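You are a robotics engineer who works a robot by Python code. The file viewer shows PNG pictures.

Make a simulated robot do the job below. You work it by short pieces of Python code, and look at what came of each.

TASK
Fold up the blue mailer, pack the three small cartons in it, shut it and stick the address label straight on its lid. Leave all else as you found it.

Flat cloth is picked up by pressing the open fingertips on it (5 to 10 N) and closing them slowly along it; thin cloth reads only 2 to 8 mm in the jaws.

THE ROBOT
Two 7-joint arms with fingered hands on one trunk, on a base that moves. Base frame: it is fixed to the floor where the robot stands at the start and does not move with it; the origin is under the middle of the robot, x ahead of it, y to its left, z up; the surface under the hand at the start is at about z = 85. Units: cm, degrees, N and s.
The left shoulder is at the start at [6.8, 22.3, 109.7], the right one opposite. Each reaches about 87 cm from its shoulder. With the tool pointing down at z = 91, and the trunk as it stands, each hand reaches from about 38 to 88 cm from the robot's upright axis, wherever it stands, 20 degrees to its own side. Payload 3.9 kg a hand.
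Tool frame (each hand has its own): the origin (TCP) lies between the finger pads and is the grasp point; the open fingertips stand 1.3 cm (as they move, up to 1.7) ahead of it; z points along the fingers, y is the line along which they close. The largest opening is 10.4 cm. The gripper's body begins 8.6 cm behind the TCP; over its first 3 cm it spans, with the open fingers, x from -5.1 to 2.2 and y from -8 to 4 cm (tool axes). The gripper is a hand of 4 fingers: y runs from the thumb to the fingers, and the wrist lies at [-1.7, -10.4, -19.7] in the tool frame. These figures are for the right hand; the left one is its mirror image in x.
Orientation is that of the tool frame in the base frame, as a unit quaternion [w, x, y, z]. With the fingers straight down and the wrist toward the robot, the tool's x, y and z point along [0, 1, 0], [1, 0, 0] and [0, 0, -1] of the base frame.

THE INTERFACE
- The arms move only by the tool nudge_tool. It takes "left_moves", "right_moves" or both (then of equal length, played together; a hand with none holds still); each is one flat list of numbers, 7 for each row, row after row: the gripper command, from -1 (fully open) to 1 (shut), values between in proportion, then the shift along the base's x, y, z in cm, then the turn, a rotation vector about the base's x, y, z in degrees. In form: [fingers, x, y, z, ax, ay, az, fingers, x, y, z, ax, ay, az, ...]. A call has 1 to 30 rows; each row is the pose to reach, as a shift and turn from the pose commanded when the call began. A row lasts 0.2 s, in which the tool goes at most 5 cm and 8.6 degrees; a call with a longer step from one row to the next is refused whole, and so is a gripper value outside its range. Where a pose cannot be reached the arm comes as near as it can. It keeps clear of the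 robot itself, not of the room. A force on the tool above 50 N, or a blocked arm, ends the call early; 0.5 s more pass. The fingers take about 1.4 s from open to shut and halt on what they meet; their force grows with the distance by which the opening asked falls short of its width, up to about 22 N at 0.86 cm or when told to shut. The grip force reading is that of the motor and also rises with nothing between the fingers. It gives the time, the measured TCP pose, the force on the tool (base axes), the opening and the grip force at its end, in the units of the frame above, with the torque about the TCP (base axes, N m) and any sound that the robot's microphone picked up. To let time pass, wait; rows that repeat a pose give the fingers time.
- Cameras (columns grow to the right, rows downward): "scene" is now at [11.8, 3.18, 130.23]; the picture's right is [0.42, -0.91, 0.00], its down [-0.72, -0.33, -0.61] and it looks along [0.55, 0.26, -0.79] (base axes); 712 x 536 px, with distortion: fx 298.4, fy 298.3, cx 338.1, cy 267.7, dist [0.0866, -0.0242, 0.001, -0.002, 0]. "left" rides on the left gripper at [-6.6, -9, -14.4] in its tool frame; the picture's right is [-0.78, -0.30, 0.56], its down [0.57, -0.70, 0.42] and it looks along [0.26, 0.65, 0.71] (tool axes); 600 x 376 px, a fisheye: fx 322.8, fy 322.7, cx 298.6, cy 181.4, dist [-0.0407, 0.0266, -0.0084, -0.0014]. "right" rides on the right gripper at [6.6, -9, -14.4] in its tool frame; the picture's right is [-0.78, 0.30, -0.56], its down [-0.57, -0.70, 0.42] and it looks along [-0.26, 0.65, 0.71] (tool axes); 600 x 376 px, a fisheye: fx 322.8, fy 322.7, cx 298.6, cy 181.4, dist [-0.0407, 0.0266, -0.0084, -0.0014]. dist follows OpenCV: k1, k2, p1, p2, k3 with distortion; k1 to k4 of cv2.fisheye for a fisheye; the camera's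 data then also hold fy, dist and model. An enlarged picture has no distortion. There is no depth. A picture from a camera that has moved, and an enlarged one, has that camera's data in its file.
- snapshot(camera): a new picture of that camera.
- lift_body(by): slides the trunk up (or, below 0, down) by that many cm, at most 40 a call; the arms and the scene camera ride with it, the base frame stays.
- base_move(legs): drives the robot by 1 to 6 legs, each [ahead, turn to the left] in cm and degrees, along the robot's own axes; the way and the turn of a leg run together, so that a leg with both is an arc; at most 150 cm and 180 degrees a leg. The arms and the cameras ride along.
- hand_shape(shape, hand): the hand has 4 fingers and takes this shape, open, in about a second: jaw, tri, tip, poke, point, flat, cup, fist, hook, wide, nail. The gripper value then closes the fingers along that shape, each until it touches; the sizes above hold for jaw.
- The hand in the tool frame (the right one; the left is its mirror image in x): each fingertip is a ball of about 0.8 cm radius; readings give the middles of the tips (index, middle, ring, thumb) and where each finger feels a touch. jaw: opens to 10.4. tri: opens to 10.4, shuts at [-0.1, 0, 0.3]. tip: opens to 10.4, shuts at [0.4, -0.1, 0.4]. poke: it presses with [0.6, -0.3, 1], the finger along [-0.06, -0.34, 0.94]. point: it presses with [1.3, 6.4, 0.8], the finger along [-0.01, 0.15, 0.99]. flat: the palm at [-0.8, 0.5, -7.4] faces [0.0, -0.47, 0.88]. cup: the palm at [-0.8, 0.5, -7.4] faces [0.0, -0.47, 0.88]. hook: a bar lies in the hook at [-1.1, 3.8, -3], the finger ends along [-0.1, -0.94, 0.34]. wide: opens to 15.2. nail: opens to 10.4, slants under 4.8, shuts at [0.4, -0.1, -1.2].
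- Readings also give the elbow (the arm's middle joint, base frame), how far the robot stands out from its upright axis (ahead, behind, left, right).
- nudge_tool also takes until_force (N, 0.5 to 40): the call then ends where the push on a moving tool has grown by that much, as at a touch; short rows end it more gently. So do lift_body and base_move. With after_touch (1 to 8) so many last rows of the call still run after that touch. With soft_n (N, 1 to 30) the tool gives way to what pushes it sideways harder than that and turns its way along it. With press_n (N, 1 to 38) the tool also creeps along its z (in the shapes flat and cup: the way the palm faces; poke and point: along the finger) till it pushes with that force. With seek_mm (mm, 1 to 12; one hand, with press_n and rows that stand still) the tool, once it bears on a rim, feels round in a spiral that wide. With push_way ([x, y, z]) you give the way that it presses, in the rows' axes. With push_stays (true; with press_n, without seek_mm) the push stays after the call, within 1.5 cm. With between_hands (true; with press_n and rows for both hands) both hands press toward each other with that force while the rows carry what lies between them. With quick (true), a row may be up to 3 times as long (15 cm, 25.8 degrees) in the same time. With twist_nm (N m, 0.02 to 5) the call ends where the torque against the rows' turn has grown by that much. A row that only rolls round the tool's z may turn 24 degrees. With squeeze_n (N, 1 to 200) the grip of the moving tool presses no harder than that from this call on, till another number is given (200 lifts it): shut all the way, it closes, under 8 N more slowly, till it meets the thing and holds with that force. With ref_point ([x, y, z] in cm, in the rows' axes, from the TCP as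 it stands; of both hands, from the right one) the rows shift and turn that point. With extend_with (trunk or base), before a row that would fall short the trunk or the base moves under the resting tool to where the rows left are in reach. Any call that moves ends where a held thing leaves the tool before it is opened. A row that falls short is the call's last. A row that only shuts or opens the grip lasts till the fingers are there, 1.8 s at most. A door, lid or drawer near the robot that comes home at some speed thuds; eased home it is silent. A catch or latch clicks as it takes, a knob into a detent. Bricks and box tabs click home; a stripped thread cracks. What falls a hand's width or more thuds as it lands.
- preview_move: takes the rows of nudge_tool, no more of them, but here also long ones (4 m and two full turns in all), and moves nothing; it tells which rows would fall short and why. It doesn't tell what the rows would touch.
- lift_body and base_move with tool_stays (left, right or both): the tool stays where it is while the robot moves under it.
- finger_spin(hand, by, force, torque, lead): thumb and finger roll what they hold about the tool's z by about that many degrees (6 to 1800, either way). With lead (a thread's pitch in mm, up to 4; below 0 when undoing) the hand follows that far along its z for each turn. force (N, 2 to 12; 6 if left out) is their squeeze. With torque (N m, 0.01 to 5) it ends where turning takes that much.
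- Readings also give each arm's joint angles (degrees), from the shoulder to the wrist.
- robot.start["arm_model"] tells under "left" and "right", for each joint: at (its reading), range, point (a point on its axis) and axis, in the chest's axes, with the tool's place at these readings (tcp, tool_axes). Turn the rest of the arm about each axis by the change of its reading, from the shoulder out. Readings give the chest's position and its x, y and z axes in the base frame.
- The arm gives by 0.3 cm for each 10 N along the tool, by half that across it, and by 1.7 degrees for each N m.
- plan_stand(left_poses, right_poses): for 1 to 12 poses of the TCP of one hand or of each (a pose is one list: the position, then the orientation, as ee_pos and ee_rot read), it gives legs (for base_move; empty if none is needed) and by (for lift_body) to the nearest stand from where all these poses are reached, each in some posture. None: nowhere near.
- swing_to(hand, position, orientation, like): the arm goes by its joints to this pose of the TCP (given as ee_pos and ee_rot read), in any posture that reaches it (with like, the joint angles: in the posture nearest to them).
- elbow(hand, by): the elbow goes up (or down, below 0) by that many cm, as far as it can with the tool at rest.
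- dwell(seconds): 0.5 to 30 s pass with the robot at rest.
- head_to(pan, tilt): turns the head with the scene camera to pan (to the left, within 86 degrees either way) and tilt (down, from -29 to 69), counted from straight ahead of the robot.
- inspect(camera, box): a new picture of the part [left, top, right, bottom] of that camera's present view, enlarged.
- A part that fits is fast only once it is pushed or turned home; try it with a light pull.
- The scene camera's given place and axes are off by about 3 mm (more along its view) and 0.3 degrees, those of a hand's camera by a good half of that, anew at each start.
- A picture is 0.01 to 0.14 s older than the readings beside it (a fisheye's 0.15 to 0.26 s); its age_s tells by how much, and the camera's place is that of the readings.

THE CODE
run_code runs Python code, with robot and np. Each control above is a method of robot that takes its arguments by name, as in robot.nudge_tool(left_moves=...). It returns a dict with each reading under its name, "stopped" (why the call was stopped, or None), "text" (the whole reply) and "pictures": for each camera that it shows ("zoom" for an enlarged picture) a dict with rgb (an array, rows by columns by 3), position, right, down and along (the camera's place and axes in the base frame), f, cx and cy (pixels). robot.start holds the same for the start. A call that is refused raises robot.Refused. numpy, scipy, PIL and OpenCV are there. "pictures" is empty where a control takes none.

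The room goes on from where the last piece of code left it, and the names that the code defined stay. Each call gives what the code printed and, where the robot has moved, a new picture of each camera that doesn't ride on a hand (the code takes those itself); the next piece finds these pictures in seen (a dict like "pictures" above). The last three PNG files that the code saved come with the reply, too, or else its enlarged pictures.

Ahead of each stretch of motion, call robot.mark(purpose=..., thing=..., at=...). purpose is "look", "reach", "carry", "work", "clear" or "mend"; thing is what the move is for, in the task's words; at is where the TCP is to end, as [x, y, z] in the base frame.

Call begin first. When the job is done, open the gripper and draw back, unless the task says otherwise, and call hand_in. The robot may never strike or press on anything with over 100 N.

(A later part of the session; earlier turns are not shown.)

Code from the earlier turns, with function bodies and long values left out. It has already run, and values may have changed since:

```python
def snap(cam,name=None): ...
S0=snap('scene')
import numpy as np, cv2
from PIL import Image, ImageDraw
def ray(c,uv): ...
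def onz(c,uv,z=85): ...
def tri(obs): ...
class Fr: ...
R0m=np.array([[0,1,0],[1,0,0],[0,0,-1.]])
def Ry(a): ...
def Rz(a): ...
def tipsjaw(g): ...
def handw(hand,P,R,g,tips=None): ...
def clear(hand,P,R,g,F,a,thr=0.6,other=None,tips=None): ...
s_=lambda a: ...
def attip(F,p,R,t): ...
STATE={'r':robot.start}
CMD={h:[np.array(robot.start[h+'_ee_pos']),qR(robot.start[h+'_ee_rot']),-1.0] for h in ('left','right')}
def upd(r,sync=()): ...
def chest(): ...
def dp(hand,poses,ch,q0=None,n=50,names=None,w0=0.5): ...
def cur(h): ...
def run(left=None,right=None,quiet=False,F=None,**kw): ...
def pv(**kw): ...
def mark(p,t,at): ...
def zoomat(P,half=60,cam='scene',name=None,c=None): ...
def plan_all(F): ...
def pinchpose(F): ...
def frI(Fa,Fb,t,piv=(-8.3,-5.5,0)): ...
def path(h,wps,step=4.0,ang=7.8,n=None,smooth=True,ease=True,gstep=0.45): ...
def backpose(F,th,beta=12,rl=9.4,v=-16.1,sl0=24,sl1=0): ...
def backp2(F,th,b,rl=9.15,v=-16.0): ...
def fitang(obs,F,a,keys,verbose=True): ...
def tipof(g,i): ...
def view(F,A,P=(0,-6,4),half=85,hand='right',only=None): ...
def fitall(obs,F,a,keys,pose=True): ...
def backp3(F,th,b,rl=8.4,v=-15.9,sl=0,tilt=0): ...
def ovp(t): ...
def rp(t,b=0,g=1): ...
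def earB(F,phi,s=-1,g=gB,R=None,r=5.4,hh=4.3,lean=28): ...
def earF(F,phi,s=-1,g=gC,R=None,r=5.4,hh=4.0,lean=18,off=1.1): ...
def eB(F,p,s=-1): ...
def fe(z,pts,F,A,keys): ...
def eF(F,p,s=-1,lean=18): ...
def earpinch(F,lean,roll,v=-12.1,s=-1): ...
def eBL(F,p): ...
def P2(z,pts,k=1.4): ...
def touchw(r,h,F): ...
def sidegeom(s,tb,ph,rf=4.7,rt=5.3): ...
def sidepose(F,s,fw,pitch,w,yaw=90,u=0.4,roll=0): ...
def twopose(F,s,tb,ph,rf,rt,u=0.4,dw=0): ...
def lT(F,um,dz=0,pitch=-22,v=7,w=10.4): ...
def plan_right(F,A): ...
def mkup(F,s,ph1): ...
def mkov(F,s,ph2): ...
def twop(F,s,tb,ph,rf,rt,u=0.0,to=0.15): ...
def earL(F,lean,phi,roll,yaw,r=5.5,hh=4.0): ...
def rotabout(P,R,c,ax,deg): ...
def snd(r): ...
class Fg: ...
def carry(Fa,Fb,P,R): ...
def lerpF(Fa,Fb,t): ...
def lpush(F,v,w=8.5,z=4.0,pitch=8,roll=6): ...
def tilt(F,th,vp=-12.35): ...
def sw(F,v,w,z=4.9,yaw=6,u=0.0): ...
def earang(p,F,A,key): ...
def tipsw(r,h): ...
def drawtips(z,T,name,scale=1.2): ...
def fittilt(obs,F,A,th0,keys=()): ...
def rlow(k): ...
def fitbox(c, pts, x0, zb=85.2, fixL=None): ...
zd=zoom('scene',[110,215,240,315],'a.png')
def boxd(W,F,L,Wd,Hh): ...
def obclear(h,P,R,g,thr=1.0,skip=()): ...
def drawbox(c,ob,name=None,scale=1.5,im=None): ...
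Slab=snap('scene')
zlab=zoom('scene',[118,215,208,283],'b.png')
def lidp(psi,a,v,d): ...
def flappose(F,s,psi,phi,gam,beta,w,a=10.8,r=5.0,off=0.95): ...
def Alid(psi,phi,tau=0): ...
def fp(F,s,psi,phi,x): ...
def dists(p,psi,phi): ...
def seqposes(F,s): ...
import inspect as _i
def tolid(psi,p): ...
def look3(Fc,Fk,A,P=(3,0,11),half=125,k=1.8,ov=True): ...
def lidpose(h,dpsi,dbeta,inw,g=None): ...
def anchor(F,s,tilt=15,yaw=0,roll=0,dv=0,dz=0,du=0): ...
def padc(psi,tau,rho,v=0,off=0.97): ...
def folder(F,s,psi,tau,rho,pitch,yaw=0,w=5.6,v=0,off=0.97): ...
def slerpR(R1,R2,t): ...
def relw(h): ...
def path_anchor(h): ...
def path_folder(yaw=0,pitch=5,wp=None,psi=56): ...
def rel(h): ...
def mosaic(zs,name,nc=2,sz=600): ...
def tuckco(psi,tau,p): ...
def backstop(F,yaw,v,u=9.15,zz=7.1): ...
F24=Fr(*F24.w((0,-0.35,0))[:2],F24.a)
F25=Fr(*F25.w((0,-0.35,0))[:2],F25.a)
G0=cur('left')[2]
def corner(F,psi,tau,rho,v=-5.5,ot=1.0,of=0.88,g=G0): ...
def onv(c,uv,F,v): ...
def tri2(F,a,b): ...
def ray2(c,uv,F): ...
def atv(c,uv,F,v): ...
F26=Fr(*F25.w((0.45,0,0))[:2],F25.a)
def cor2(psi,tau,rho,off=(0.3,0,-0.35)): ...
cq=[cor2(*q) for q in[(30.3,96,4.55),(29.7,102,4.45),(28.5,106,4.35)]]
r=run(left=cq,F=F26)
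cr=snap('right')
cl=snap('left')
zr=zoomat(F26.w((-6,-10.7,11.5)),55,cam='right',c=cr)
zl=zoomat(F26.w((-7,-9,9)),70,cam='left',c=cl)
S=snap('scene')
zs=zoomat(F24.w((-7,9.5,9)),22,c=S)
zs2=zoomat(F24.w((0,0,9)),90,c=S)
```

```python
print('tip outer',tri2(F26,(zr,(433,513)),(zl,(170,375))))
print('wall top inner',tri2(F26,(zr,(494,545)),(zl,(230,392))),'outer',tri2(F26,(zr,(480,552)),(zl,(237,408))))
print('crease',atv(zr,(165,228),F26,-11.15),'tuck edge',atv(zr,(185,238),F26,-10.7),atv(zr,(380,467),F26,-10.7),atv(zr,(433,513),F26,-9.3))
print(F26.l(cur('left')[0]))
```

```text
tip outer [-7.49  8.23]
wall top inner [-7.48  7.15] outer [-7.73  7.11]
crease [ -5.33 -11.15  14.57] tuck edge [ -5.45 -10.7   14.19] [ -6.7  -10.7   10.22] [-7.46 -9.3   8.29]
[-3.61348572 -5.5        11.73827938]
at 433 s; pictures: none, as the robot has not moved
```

```python
cq=[cor2(*q,off=(0.75,0,-0.5)) for q in[(27.8,106,4.35),(25,106,4.3),(22,105,4.2)]]+[cor2(19.5,103,3.9,off=(0.55,0,-0.5))]
print([F26.l(p[0]).round(2).tolist() for p in cq])
r=run(left=cq,F=F26);snd(r)
for h in('left','right'): print(h,F26.l(tipsw(r,h)).round(2))
cr=snap('right');cl=snap('left')
zr=zoomat(F26.w((-6,-10.7,10.5)),55,cam='right',c=cr);zl=zoomat(F26.w((-7,-9,9)),70,cam='left',c=cl);S=snap('scene');zs=zoomat(F24.w((-7,9.5,9)),22,c=S);zs2=zoomat(F24.w((0,0,9)),90,c=S)
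mosaic([zr,zl,zs,zs2],'a.png')
```

```text
[[-3.22, -5.5, 11.44], [-3.4, -5.5, 10.87], [-3.62, -5.5, 10.29], [-3.97, -5.5, 9.91]]
t 433.9 stopped None {}
left pos [44.75, -15.15, 95.35] [-4.14 -5.59 10.35] err [-0.17 -0.1   0.44] aerr 0.5 F [-1.2, -2.4, 6.5] w 5.66 gf 2.1 q [105, 5, -115, 110, 40, -93, 147] {'left_touch': [[-0.97, 3.06, 0.85], [0.92, 3.57, 1.15], None, [0.01, -3.69, 0.78]]}
right pos [52.46, -20.26, 93.43] [  3.23 -11.18   8.43] err [ 0.14 -0.07  0.26] aerr 1.0 F [2.6, 0.1, 1.0] w 10.14 gf 0.0 q [39, 67, -80, 74, 8, 60, 126] {'right_touch': [None, [-1.15, 5.3, 0.59], None, None]}
[]
left [[-0.8  -6.64 11.45]
 [-0.72 -4.48 11.54]
 [-1.13 -2.39 11.84]
 [-7.66 -5.49  8.46]]
right [[  8.58  -8.61   9.59]
 [  8.84  -9.04   7.43]
 [  9.22  -9.87   5.11]
 [ -2.47 -13.16   8.33]]
at 434 s; pictures: scene, a.png
```

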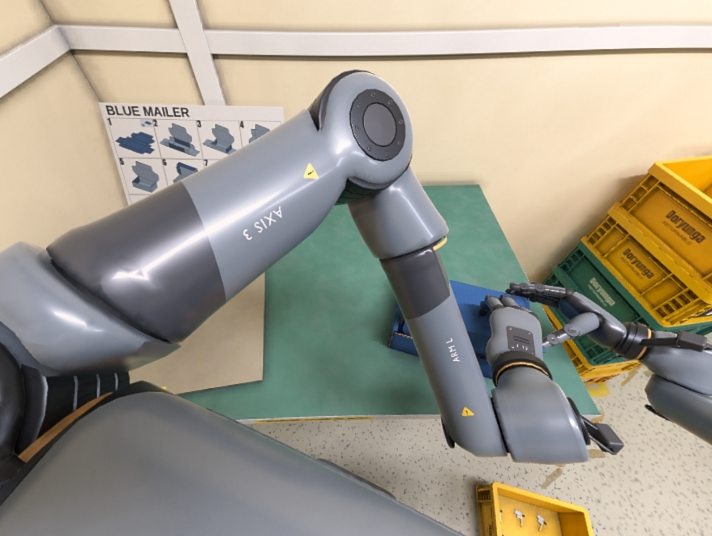

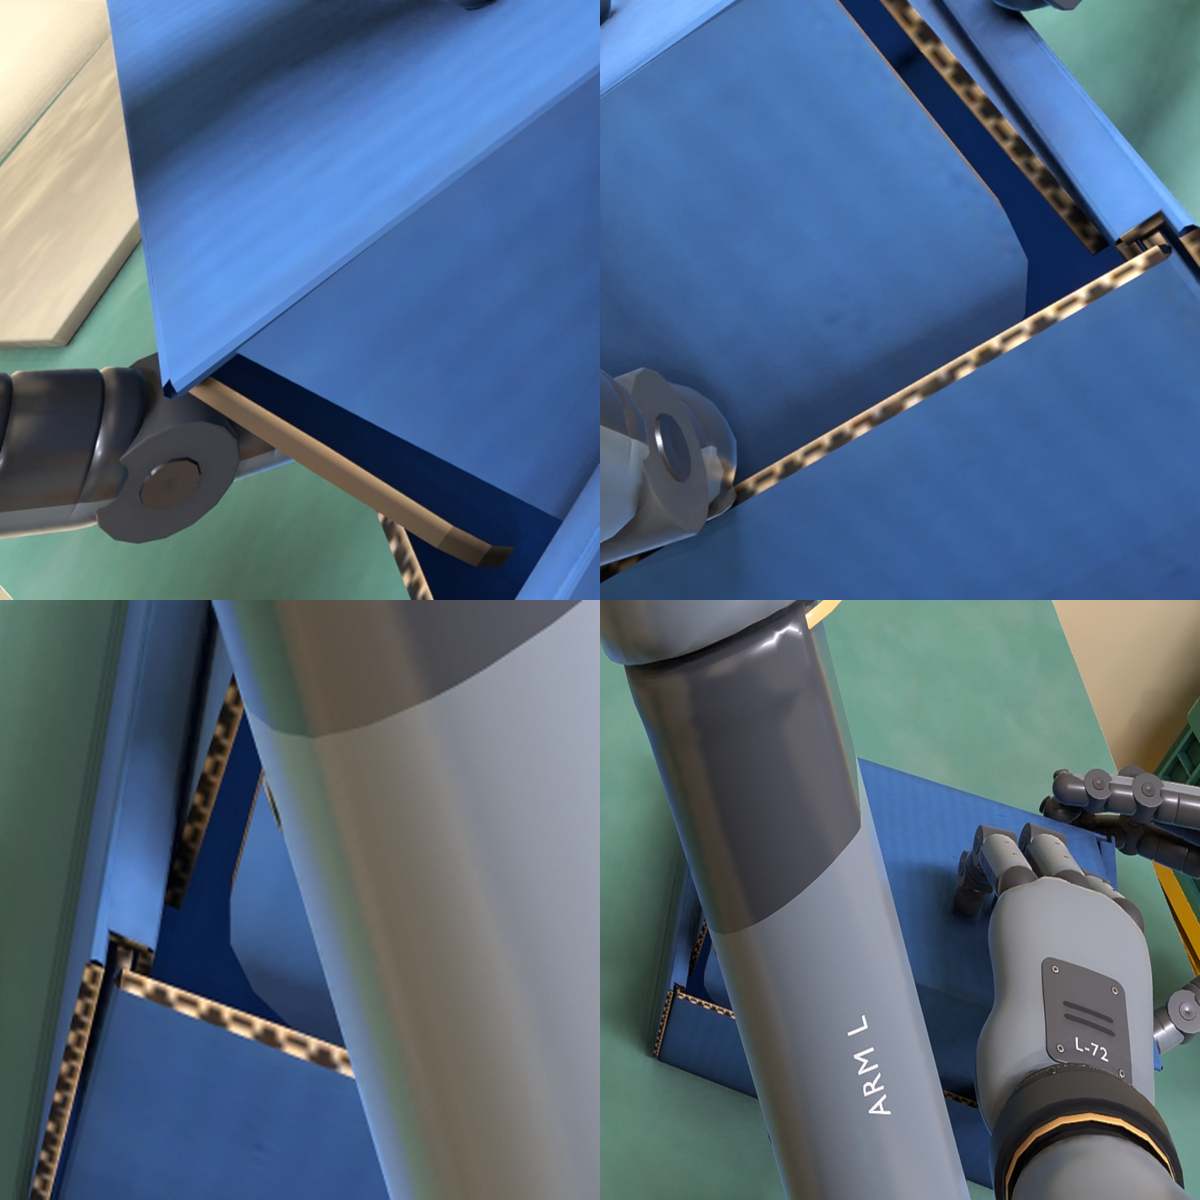

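```python
def presslid(psi,pitch,af=9.9,off=(0.1,0,-0.5),g=G0):
    R=F26.R@Ry(-pitch)@R0m;t=tipsjaw(g);m=(t[0]+t[1])/2*[-1,1,1]
    return attip(F26,lidp(psi,af,-5.5,-0.92)+np.array(off),R,m),R,g
PQ=[(17.5,20),(14,13),(10,8),(6,5),(2.5,4),(0,4)]
pq=[presslid(*q) for q in PQ]
for q,p in zip(PQ,pq): print(q,F26.l(p[0]+[0,0,.45]+(p[1]@(tipsjaw(G0)*[-1,1,1]).T).T).round(1).tolist(),clear('left',p[0]+[0,0,.45],p[1],p[2],F26,Alid(q[0],90,90+q[0]*0.4),0.5,other=handw('right',*cur('right'))))
pv(left=pq)
```

```text
(17.5, 20) [[-1.0, -6.5, 11.2], [-1.0, -4.5, 11.2], [-1.1, -2.3, 11.5], [-7.9, -5.6, 8.9]] ['lid/middle -0.0', 'tuck/thumb -0.1']
(14, 13) [[-1.3, -6.5, 10.6], [-1.2, -4.5, 10.6], [-1.3, -2.3, 11.0], [-8.3, -5.6, 9.2]] ['lid/middle -0.0', 'tuck/thumb 0.4']
(10, 8) [[-1.5, -6.5, 10.0], [-1.4, -4.5, 9.9], [-1.5, -2.3, 10.3], [-8.6, -5.6, 9.1]] ['lid/middle -0.0']
(6, 5) [[-1.6, -6.5, 9.3], [-1.6, -4.5, 9.3], [-1.6, -2.3, 9.7], [-8.8, -5.6, 8.8]] ['lid/middle -0.0']
(2.5, 4) [[-1.7, -6.5, 8.7], [-1.7, -4.5, 8.7], [-1.7, -2.3, 9.1], [-8.9, -5.6, 8.4]] ['front/thumb 0.5', 'lid/middle -0.0']
(0, 4) [[-1.8, -6.5, 8.3], [-1.7, -4.5, 8.2], [-1.7, -2.3, 8.6], [-9.0, -5.6, 7.9]] ['front/thumb 0.3', 'lid/middle -0.1']
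left 6 ['every row is in reach']
at 434 s; pictures: scene
```

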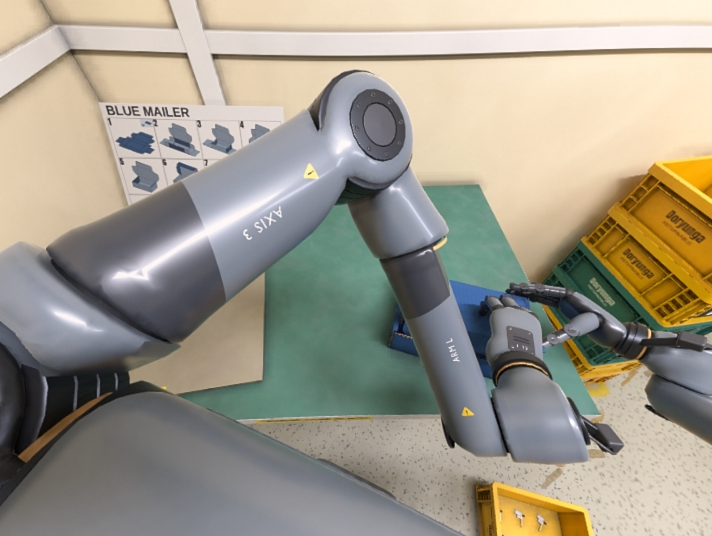

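```python
PQ=[(17.5,20),(14,13),(10,7),(6,3),(2.5,1),(0,0)]
pq=[presslid(*q) for q in PQ]
mark('work','press the lid shut',pq[-1][0])
r=run(left=pq,F=F26);snd(r)
for h in('left','right'): print(h,F26.l(tipsw(r,h)).round(2))
cr=snap('right');cl=snap('left')
zr=zoomat(F26.w((-2,-10.7,8)),130,cam='right',c=cr);zl=zoomat(F26.w((-7,-9,7)),70,cam='left',c=cl);S=snap('scene');zs=zoomat(F24.w((-7,9.5,7)),22,c=S);zs2=zoomat(F24.w((0,0,9)),90,c=S)
mosaic([zr,zl,zs,zs2],'a.png')
```

```text
t 435.6 stopped None {}
left pos [43.65, -15.26, 93.56] [-5.24 -5.63  8.56] err [ 0.07 -0.06  0.39] aerr 0.3 F [-1.3, 0.9, 5.8] w 5.53 gf 0.1 q [101, 14, -106, 110, 54, -76, 132] {'left_touch': [[-1.56, 3.75, 1.25], [1.22, 3.46, 1.26], None, None]}
right pos [52.49, -20.3, 93.38] [  3.26 -11.22   8.38] err [ 0.17 -0.11  0.21] aerr 1.1 F [-0.7, -0.9, 0.2] w 10.17 gf 0.0 q [39, 67, -80, 74, 8, 60, 126] {}
[]
left [[-1.62 -6.62  8.23]
 [-1.65 -4.51  8.2 ]
 [-1.65 -2.37  8.59]
 [-8.95 -5.56  8.35]]
right [[  8.6   -8.64   9.54]
 [  8.84  -9.1    7.35]
 [  9.24  -9.9    5.07]
 [ -2.44 -13.21   8.28]]
at 436 s; pictures: scene, a.png
```

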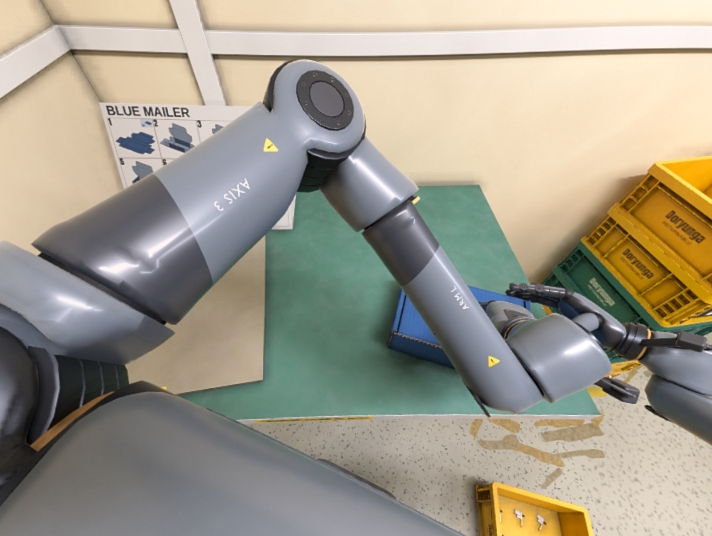

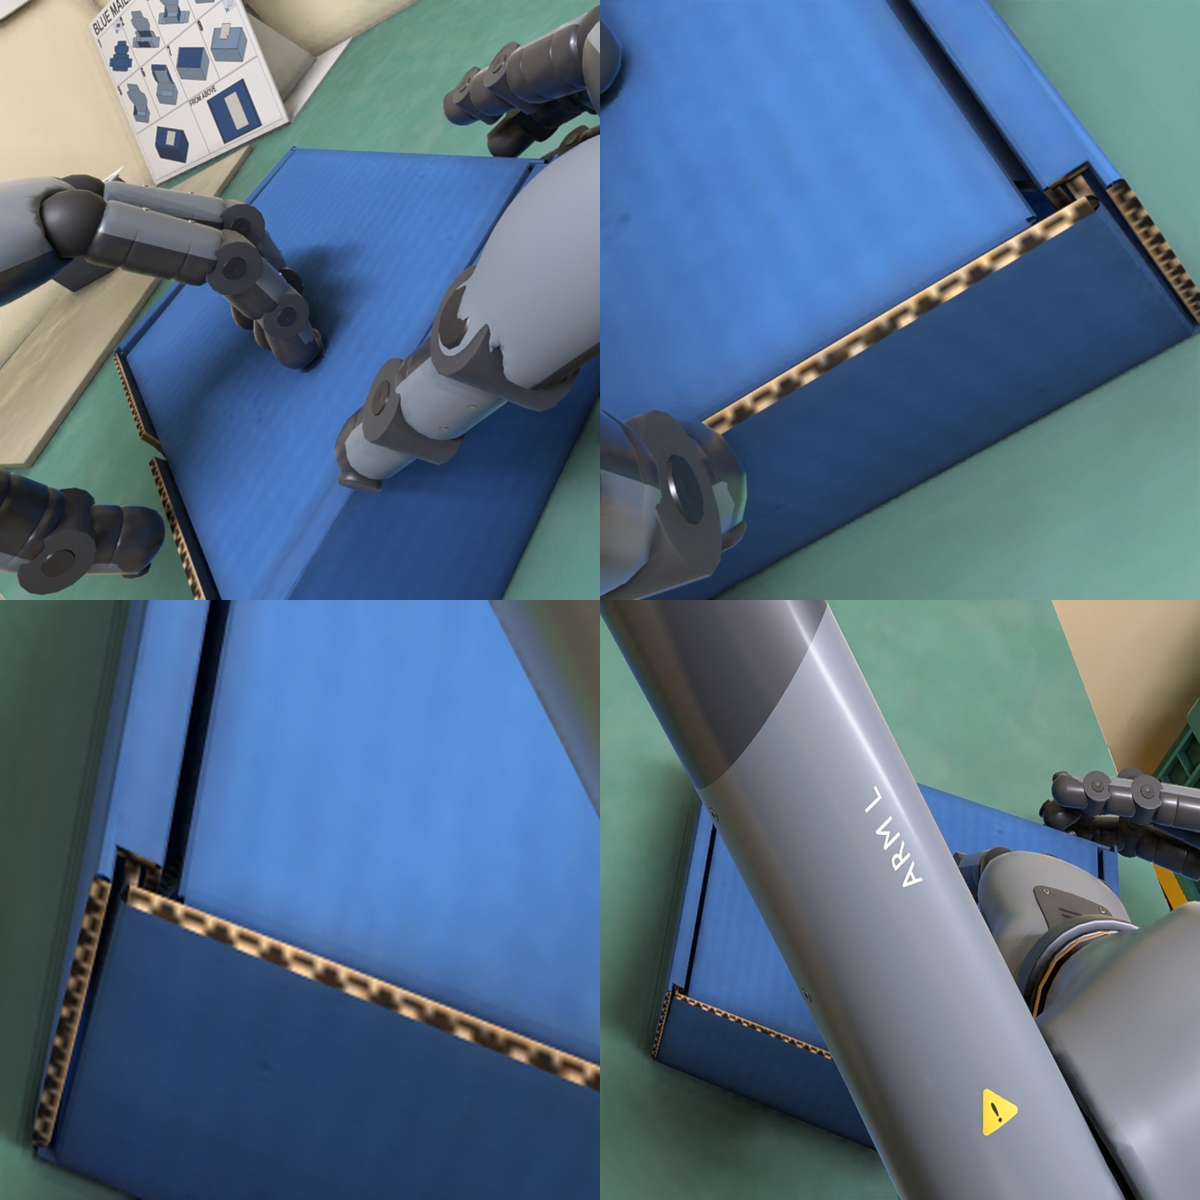

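```python
P,R,g=cur('left')
r=run(left=[(P-[0,0,0.25],R,g),(P-[0,0,0.45],R,g)],F=F26);snd(r);print(F26.l(tipsw(r,'left')).round(2))
mark('clear','lid of the mailer',P+[0,0,4])
r=run(left=[(P+[0,0,0.8],R,g),(P+[0,0,2.4],R,g),(P+[0,0,4],R,g)],F=F26);snd(r)
cr=snap('right');cl=snap('left')
zr=zoomat(F26.w((-2,-10.7,8)),130,cam='right',c=cr);zl=zoomat(F26.w((-7,-9,7)),70,cam='left',c=cl);S=snap('scene');zs=zoomat(F24.w((-7,9.5,7)),22,c=S);zs2=zoomat(F24.w((0,0,9)),90,c=S)
mosaic([zr,zl,zs,zs2],'a.png')
```

```text
t 436.5 stopped None {}
left pos [43.55, -15.22, 93.58] [-5.34 -5.59  8.58] err [-0.03 -0.02  0.86] aerr 0.9 F [-2.4, 1.2, 14.5] w 5.48 gf 0.1 q [100, 14, -107, 110, 53, -77, 132] {'left_touch': [[-1.43, 3.72, 1.32], [1.16, 3.4, 1.22], None, None]}
right pos [52.44, -20.26, 93.41] [  3.21 -11.18   8.41] err [ 0.12 -0.07  0.24] aerr 1.1 F [0.2, 0.2, -0.2] w 10.17 gf 0.0 q [39, 67, -80, 74, 8, 60, 126] {}
[]
[[-1.83 -6.63  8.21]
 [-1.85 -4.43  8.25]
 [-1.75 -2.32  8.63]
 [-9.05 -5.52  8.34]]
t 437.6 stopped None {}
left pos [43.81, -15.18, 97.17] [-5.08 -5.56 12.17] err [ 0.23  0.02 -0.  ] aerr 0.3 F [0.2, -0.3, 0.4] w 5.56 gf 0.1 q [104, 18, -102, 112, 58, -78, 129] {}
right pos [52.58, -20.26, 93.4] [  3.35 -11.18   8.4 ] err [ 0.26 -0.07  0.23] aerr 1.0 F [0.6, 0.6, -0.3] w 10.17 gf 0.0 q [39, 67, -80, 74, 8, 60, 126] {}
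[]
at 438 s; pictures: scene, a.png
```

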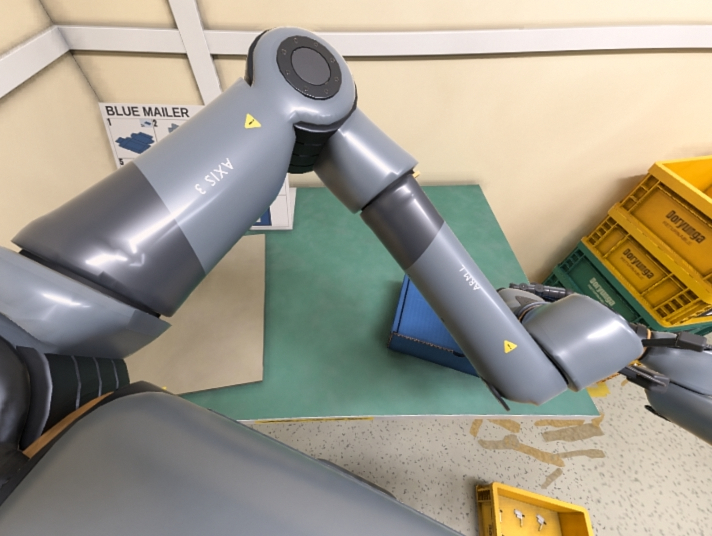

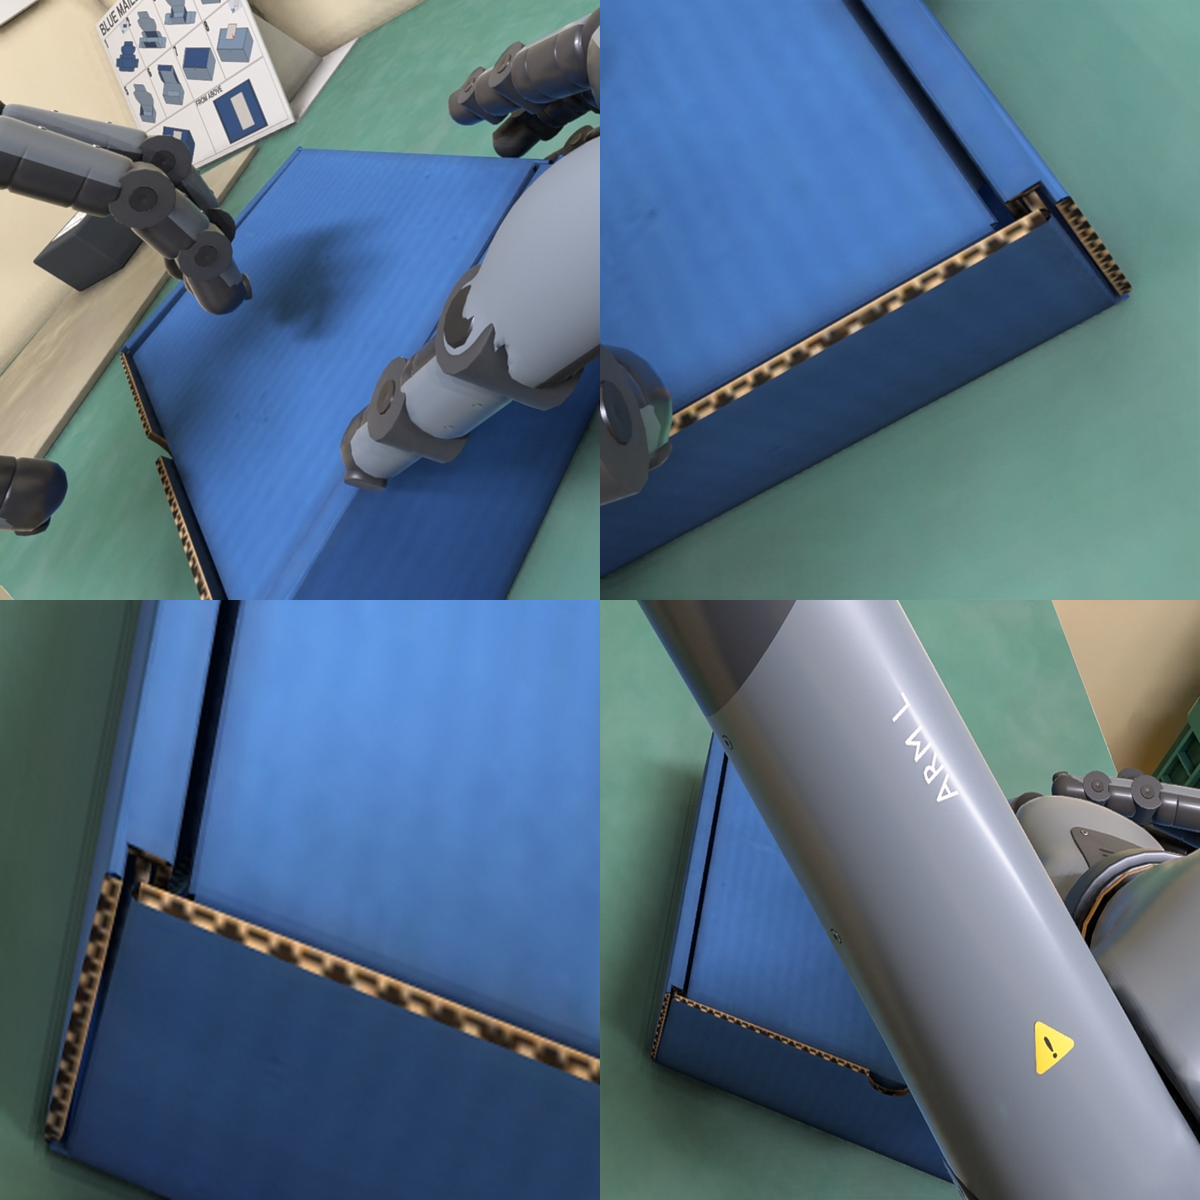

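```python
px={'NR':(409,378),'NL':(126,427),'FR':(442,101),'FL':(179,141)}
print(zlab['rgb'].shape,np.round(zlab['position'],1))
k=1000/zlab['rgb'].shape[0]
px2={'NR':(575,703),'NL':(170,793),'FR':(622,187),'FL':(251,262)}
for zz in(93.2,):
    Q={n:np.ravel(onz(zlab,(p[0]/k,p[1]/k),zz)) for n,p in px2.items()}
    print({n:v.round(2).tolist() for n,v in Q.items()})
    for a,b in(('NR','FR'),('NL','FL'),('NR','NL'),('FR','FL')):
        d=Q[b]-Q[a];print(a,b,np.linalg.norm(d).round(2),np.degrees(np.arctan2(d[1],d[0])).round(1))
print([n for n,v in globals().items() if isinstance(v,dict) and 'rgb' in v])
z1=zoomat(np.array([60,45,92.]),28,cam='right',c=cr);z2=zoomat(np.array([38,57,92.]),28,cam='right',c=cr)
z3=zoomat(np.array([60,45,92.]),25,c=S);z4=zoomat(np.array([38,57,92.]),45,c=S)
mosaic([z1,z2,z3,z4],'a.png')
```

```text
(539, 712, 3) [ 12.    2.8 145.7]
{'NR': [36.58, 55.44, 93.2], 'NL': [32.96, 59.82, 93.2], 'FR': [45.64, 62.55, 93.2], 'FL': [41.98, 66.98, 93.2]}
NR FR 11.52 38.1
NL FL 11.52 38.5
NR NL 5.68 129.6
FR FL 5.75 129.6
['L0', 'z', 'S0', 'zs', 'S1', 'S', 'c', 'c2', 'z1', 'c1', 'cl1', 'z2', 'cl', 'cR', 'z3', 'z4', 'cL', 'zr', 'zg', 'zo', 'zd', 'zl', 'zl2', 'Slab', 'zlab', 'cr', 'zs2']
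at 438 s; pictures: a.png
```

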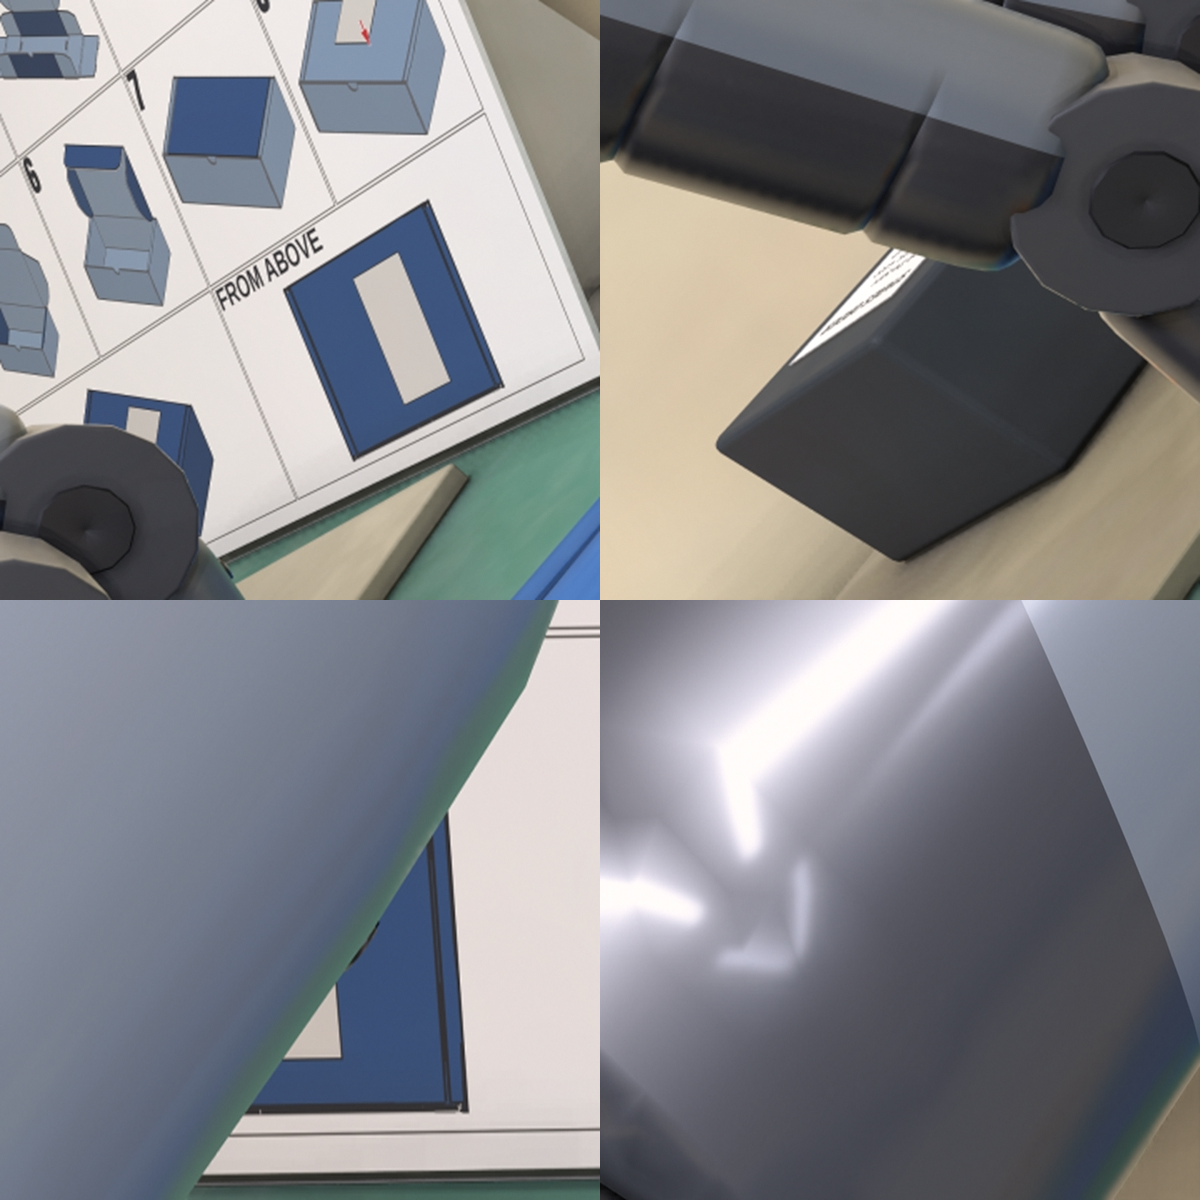

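```python
px2={'NR':(575*.712,703*.539),'NL':(172*.712,793*.539),'FR':(622*.712,187*.539),'FL':(251*.712,262*.539)}
for zz in(93.2,):
    Q={n:np.ravel(onz(zlab,p,zz)) for n,p in px2.items()}
    print({n:v.round(2).tolist() for n,v in Q.items()})
    for a,b in(('NR','FR'),('NL','FL'),('NR','NL'),('FR','FL')):
        d=Q[b]-Q[a];print(a,b,np.linalg.norm(d).round(2),np.degrees(np.arctan2(d[1],d[0])).round(1))
print('NL tri',tri([(zlab,px2['NL']),(z2,(190,365))]))
print('disp near right top',tri([(zlab,(675*.712,825*.539)),(z2,(280,342))]))
dpx={'NRtop':(675,825),'FRtop':(714,316),'FLtop':(128,437),'plateR_far':(669,277),'plateR_near':(669,308),'plateL_far':(176,381),'plateL_near':(171,414)}
FL=Fr(*((Q['FR']+Q['FL'])/2)[:2],np.degrees(np.arctan2(*(Q['FR']+Q['FL']-Q['NR']-Q['NL'])[1::-1])))
print(FL.o,FL.a)
for n,p in dpx.items(): print(n,FL.l(np.ravel(onz(zlab,(p[0]*.712,p[1]*.539),93.1))).round(2))
print('FRbot',FL.l(np.ravel(onz(zlab,(837*.712,600*.539),86.2))).round(2))
print('board',FL.l(np.array([[64,38.4,85],[52.5,65,85]])).round(1))
for nm in('S0','S1','Slab','zd'): print(nm,globals()[nm]['rgb'].shape,np.round(globals()[nm]['position'],1))
Image.fromarray(zd['rgb']).save('a.png');Image.fromarray(S0['rgb']).save('b.png');Image.fromarray(Slab['rgb']).save('c.png')
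```

```text
{'NR': [37.62, 52.85, 93.2], 'NL': [33.28, 59.03, 93.2], 'FR': [46.88, 59.47, 93.2], 'FL': [42.47, 65.75, 93.2]}
NR FR 11.38 35.6
NL FL 11.39 36.2
NR NL 7.55 125.1
FR FL 7.68 125.0
NL tri (array([33.25492648, 59.08988376, 93.0956307 ]), [0.06440002592440812, 0.06440002592441642])
disp near right top (array([36.72539856, 49.91107363, 92.65808742]), [0.01655254841252779, 0.0165525484125086])
[44.67781905 62.61115676 85.        ] 35.873571440160006
NRtop [-14.26  -5.83   8.1 ]
FRtop [-3.54 -5.94  8.1 ]
FLtop [-3.35  5.86  8.1 ]
plateR_far [-2.38 -4.94  8.1 ]
plateR_near [-3.12 -4.99  8.1 ]
plateL_far [-2.29  5.07  8.1 ]
plateL_near [-3.03  5.06  8.1 ]
FRbot [-3.78 -6.05  1.2 ]
board [[  1.5 -30.9   0. ]
 [  7.7  -2.6   0. ]]
S0 (536, 712, 3) [ 11.8   3.2 130.2]
S1 (536, 712, 3) [ 12.5  -1.  140.3]
Slab (536, 712, 3) [ 12.    2.8 145.7]
zd (539, 712, 3) [ 11.7   2.9 146.3]
at 438 s; pictures: a.png, b.png, c.png
```

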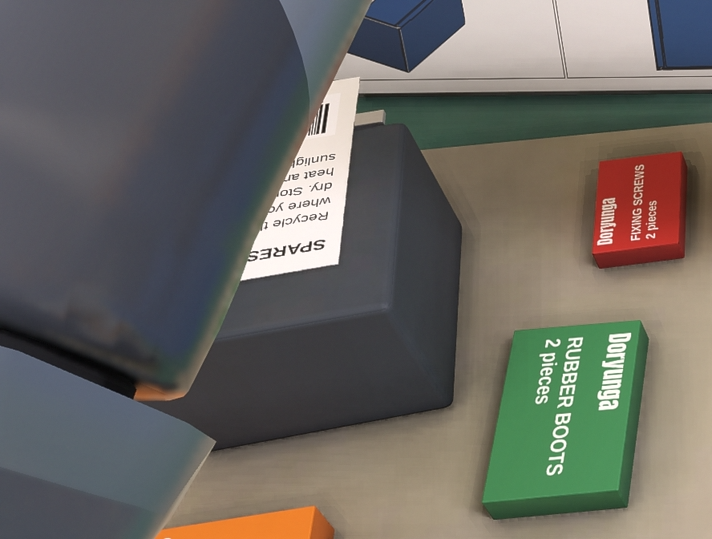

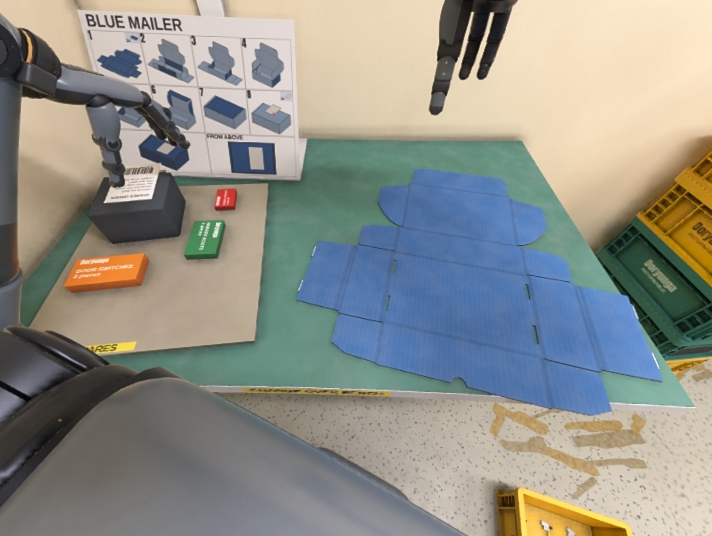

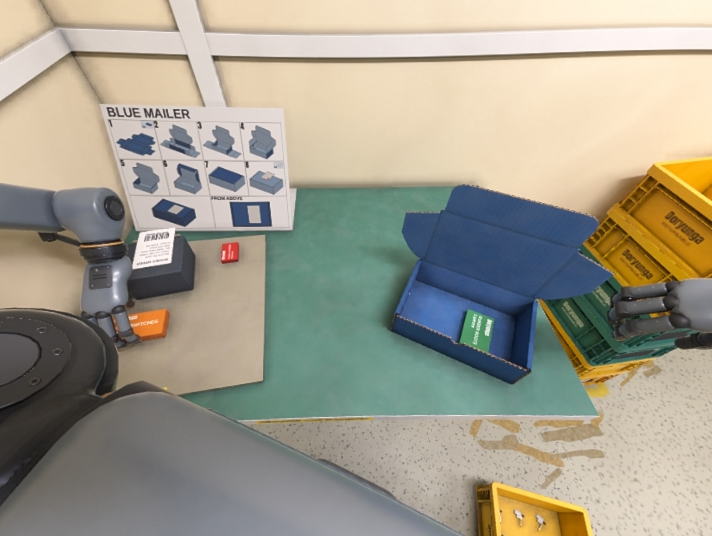

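```python
def lz(c,uv,half=14,sz=300):
    im=Image.fromarray(c['rgb']).transform((sz,sz),Image.EXTENT,(uv[0]-half+.5,uv[1]-half+.5,uv[0]+half+.5,uv[1]+half+.5),Image.BICUBIC);a=np.array(im);a[sz//2,::6]=[255,0,0];a[::6,sz//2]=[255,0,0];return {'rgb':a}
bp={'TL':((78,10),(99,104)),'TR':((294,19),(284,107)),'BR':((301,180),(292,229))}
lp={'FR':((160,165),(174,227)),'NR':((153,199),(168,260)),'NL':((103,204),(130,268))}
mosaic([lz(c,p[i]) for i,c in enumerate((S0,Slab)) for p in list(bp.values())+list(lp.values())],'a.png',nc=6,sz=220)
for n,p in list(bp.items())+list(lp.items()):
    t=tri([(S0,p[0]),(Slab,p[1])]);print(n,t[0].round(1),np.round(t[1],2),FL.l(t[0]).round(1))
print([ (k,v) for k,v in STATE['r'].items() if 'stand' in k or 'out' in k])
Image.fromarray(cr['rgb']).resize((1200,752)).save('b.png')
```

```text
TL [ 61.1  82.2 111.5] [0.14 0.14] [24.8  6.2 26.5]
TR [ 78.1  43.6 111.3] [0.06 0.06] [ 16.  -35.   26.3]
BR [64.9 38.3 84.3] [0.19 0.19] [  2.1 -31.6  -0.7]
FR [47.9 61.6 91.6] [0.07 0.07] [ 2.1 -2.7  6.6]
NR [39.7 56.8 90.2] [0.22 0.22] [-7.4 -1.8  5.2]
NL [33.9 61.2 91.8] [0.04 0.04] [-9.6  5.2  6.8]
[("left joints allow a turn about the tool's z of", [120.0, -70.0]), ('stands out', [61.4, 23.5, 28.7, 52.8])]
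at 438 s; pictures: a.png, b.png
```

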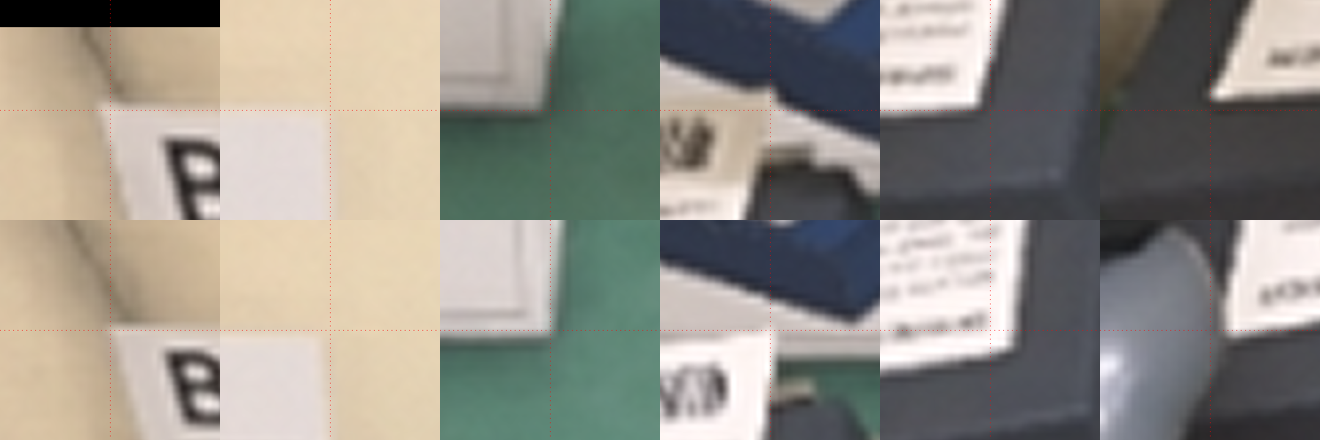

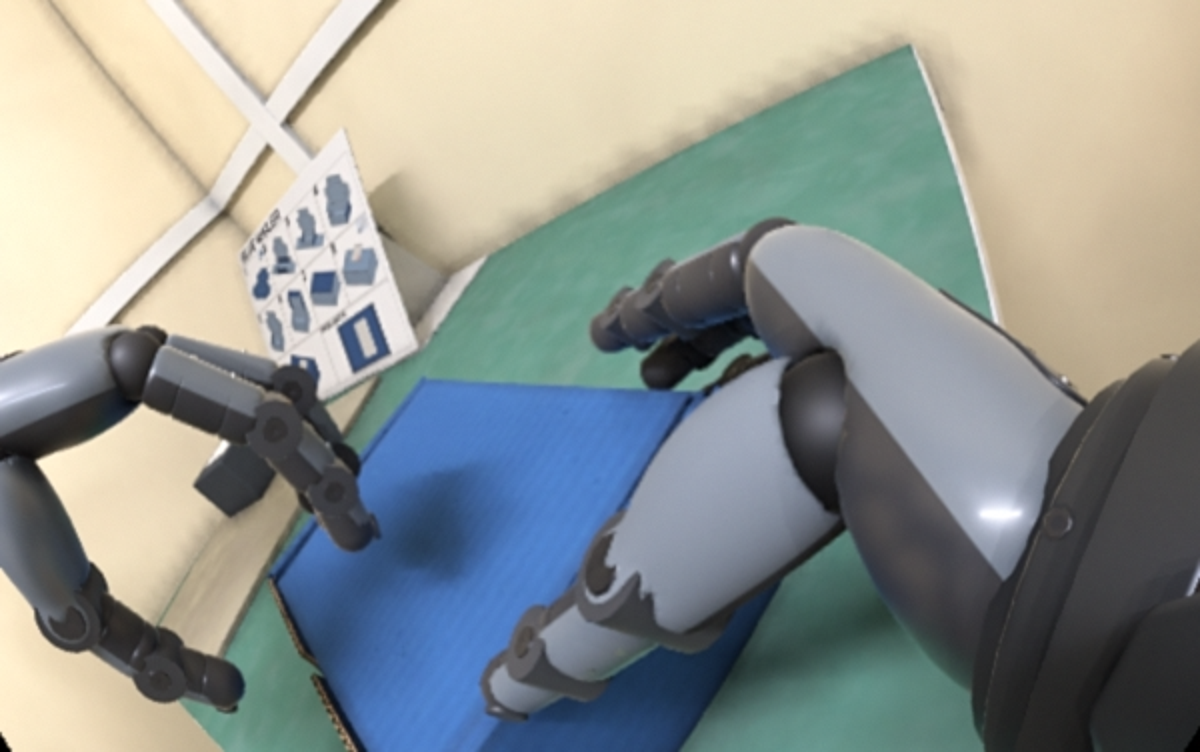

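```python
TP=np.array([-0.4,-0.1,0.4])   # pinch point of shape tip, left hand
def Rpinch(beta,dl):  # in label frame (x along label to its pinched end, z up)
    return Rz(-90+dl)@Ry(beta)@R0m
def labpose(o,Rl,beta,dl,a=-1.1,b=-0.3,g=0):
    R=Rl@Rpinch(beta,dl);return o+Rl@[a,b,0]-R@TP,R,g
oL=np.array([44.6,62.35,92.9]);RL=Rz(35.7)
print(Rpinch(90,0).round(2))
Fb=Fr(*F26.w((0,0,0))[:2],F26.a)
def placeframe(F,sig,dz=0,du=0,dv=0,yaw=0):
    Rl=F.R@Rz(180+yaw)@Ry(-sig);far=F.w((0.4+5.7+du,-1.94+dv,7.42+dz));return far+Rl@[11.4,0,0],Rl
ch=chest();q0=np.array(STATE['r']['left_joint angles'])
for dzc in(0,-8):
  c2_=(ch[0]+[0,0,dzc],ch[1])
  for beta,dl in((70,15),(80,0),(80,15),(90,15),(80,28)):
    print('trunk',dzc,'beta',beta,'dl',dl)
    dp('left',[labpose(oL,RL,beta,dl)],c2_,q0,n=30);dp('left',[labpose(*placeframe(Fb,22),beta,dl)],c2_,q0,n=30)
```

```text
[[ 1.  0. -0.]
 [ 0. -0.  1.]
 [ 0. -1. -0.]]
trunk 0 beta 70 dl 15
0 [48, 69, -65, 63, 71, -96, -34] pen 0 [ 24.  46. 120.]
0 [84, 46, -100, 99, -58, 38, -18] pen 1 [ 36.  33. 127.]
trunk 0 beta 80 dl 0
0 [48, 71, -72, 73, 62, -96, -37] pen 0 [ 24.  46. 120.]
0 [20, 13, -31, 112, 65, -92, 160] pen 33 [20. 26. 99.]
trunk 0 beta 80 dl 15
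0 [53, 62, -75, 54, 69, -99, -35] pen 12 [ 27.  43. 119.]
0 [76, 50, -96, 102, -63, 30, -20] pen 0 [ 34.  36. 124.]
trunk 0 beta 90 dl 15
0 [60, 53, -94, 40, 76, -99, -37] pen 10 [ 30.  39. 118.]
0 [73, 52, -100, 106, -52, 15, -34] pen 0 [ 33.  38. 123.]
trunk 0 beta 80 dl 28
no solution [0]
0 [76, 48, -90, 106, -89, 34, 18] pen 0 [ 35.  35. 124.]
trunk -8 beta 70 dl 15
0 [55, 77, -67, 71, 76, -102, -34] pen 31 [ 23.  47. 116.]
0 [81, 50, -83, 102, -65, 52, -9] pen 0 [ 35.  35. 119.]
trunk -8 beta 80 dl 0
0 [58, 80, -79, 82, 69, -100, -37] pen 19 [ 23.  47. 118.]
0 [82, 56, -83, 119, 122, -40, 163] pen 60 [ 33.  38. 120.]
trunk -8 beta 80 dl 15
0 [59, 13, 73, 66, 90, 96, 77] pen 0 [ 34.  27. 105.]
0 [81, 55, -89, 108, -62, 37, -13] pen 2 [ 33.  38. 119.]
trunk -8 beta 90 dl 15
0 [76, 64, -112, 58, 89, -100, -33] pen 18 [ 30.  42. 118.]
0 [81, 58, -96, 113, -55, 21, -23] pen 3 [ 32.  39. 120.]
trunk -8 beta 80 dl 28
0 [68, 63, -92, 45, 87, -105, -33] pen 46 [ 29.  42. 116.]
0 [72, 51, -73, 111, -89, 48, 20] pen 0 [ 34.  37. 116.]
at 438 s; pictures: none, as the robot has not moved
```

```python
Pk=labpose(oL,RL,85,12)
mark('reach','address label',Pk[0])
r=robot.hand_shape(shape='tip',hand='left');upd(r);CMD['left'][2]=-1
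print(r['text'])
cr=snap('right');zoomat(np.array(r['left_ee_pos'])+[0,0,4],150,cam='right',c=cr,name='a.png');snap('left','b.png')
```

```text
clock: 438.5
left_ee_pos: [43.8, -15.16, 97.19]
left_ee_rot: [-0.002, 0.683, 0.731, 0.0]
left_contact_force: [-0.1, 0.3, -0.1]
left_ft_torque: [-0.01, -0.03, -0.02]
left_width: 10.22
left_grip_force: 0.1
left_shape: tip
left_fingertips: [[-1.21, 5.66, 0.38], [1.1, -0.28, -4.02], [3.01, -0.71, -4.85], [0.0, -6.02, 0.07]]
left_joint angles: [103.6, 17.5, -102.5, 112.5, 58.1, -78.1, 129.2]
left_elbow: [37.38, 16.74, 132.42]
right_ee_pos: [52.53, -20.23, 93.42]
right_ee_rot: [-0.506, 0.429, 0.668, 0.338]
right_contact_force: [0.0, 0.7, -0.2]
right_ft_torque: [-0.01, -0.03, -0.01]
right_width: 10.17
right_grip_force: 0.1
right_shape: jaw
right_fingertips: [[1.17, 5.92, 0.28], [-1.08, 5.95, 0.36], [-3.52, 6.01, 0.1], [0.03, -6.04, 0.09]]
right_joint angles: [39.3, 66.7, -80.3, 73.5, 8.4, 60.1, 126.0]
right_elbow: [21.94, -46.31, 116.02]
trunk travel left (down, up): [-70.2, 23.8]
robot x, y, heading: [0.05, -0.11, -0.0]
stands out: [61.3, 23.5, 28.7, 52.8]
chest position: [-0.07, -0.04, 124.92]
chest axes: [[1.0, 0.0, -0.0001], [0.0, 1.0, 0.0002], [0.0001, -0.0002, 1.0]]
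head pan, tilt: [21.9, 52.0]
at 438 s; pictures: scene, a.png, b.png
```

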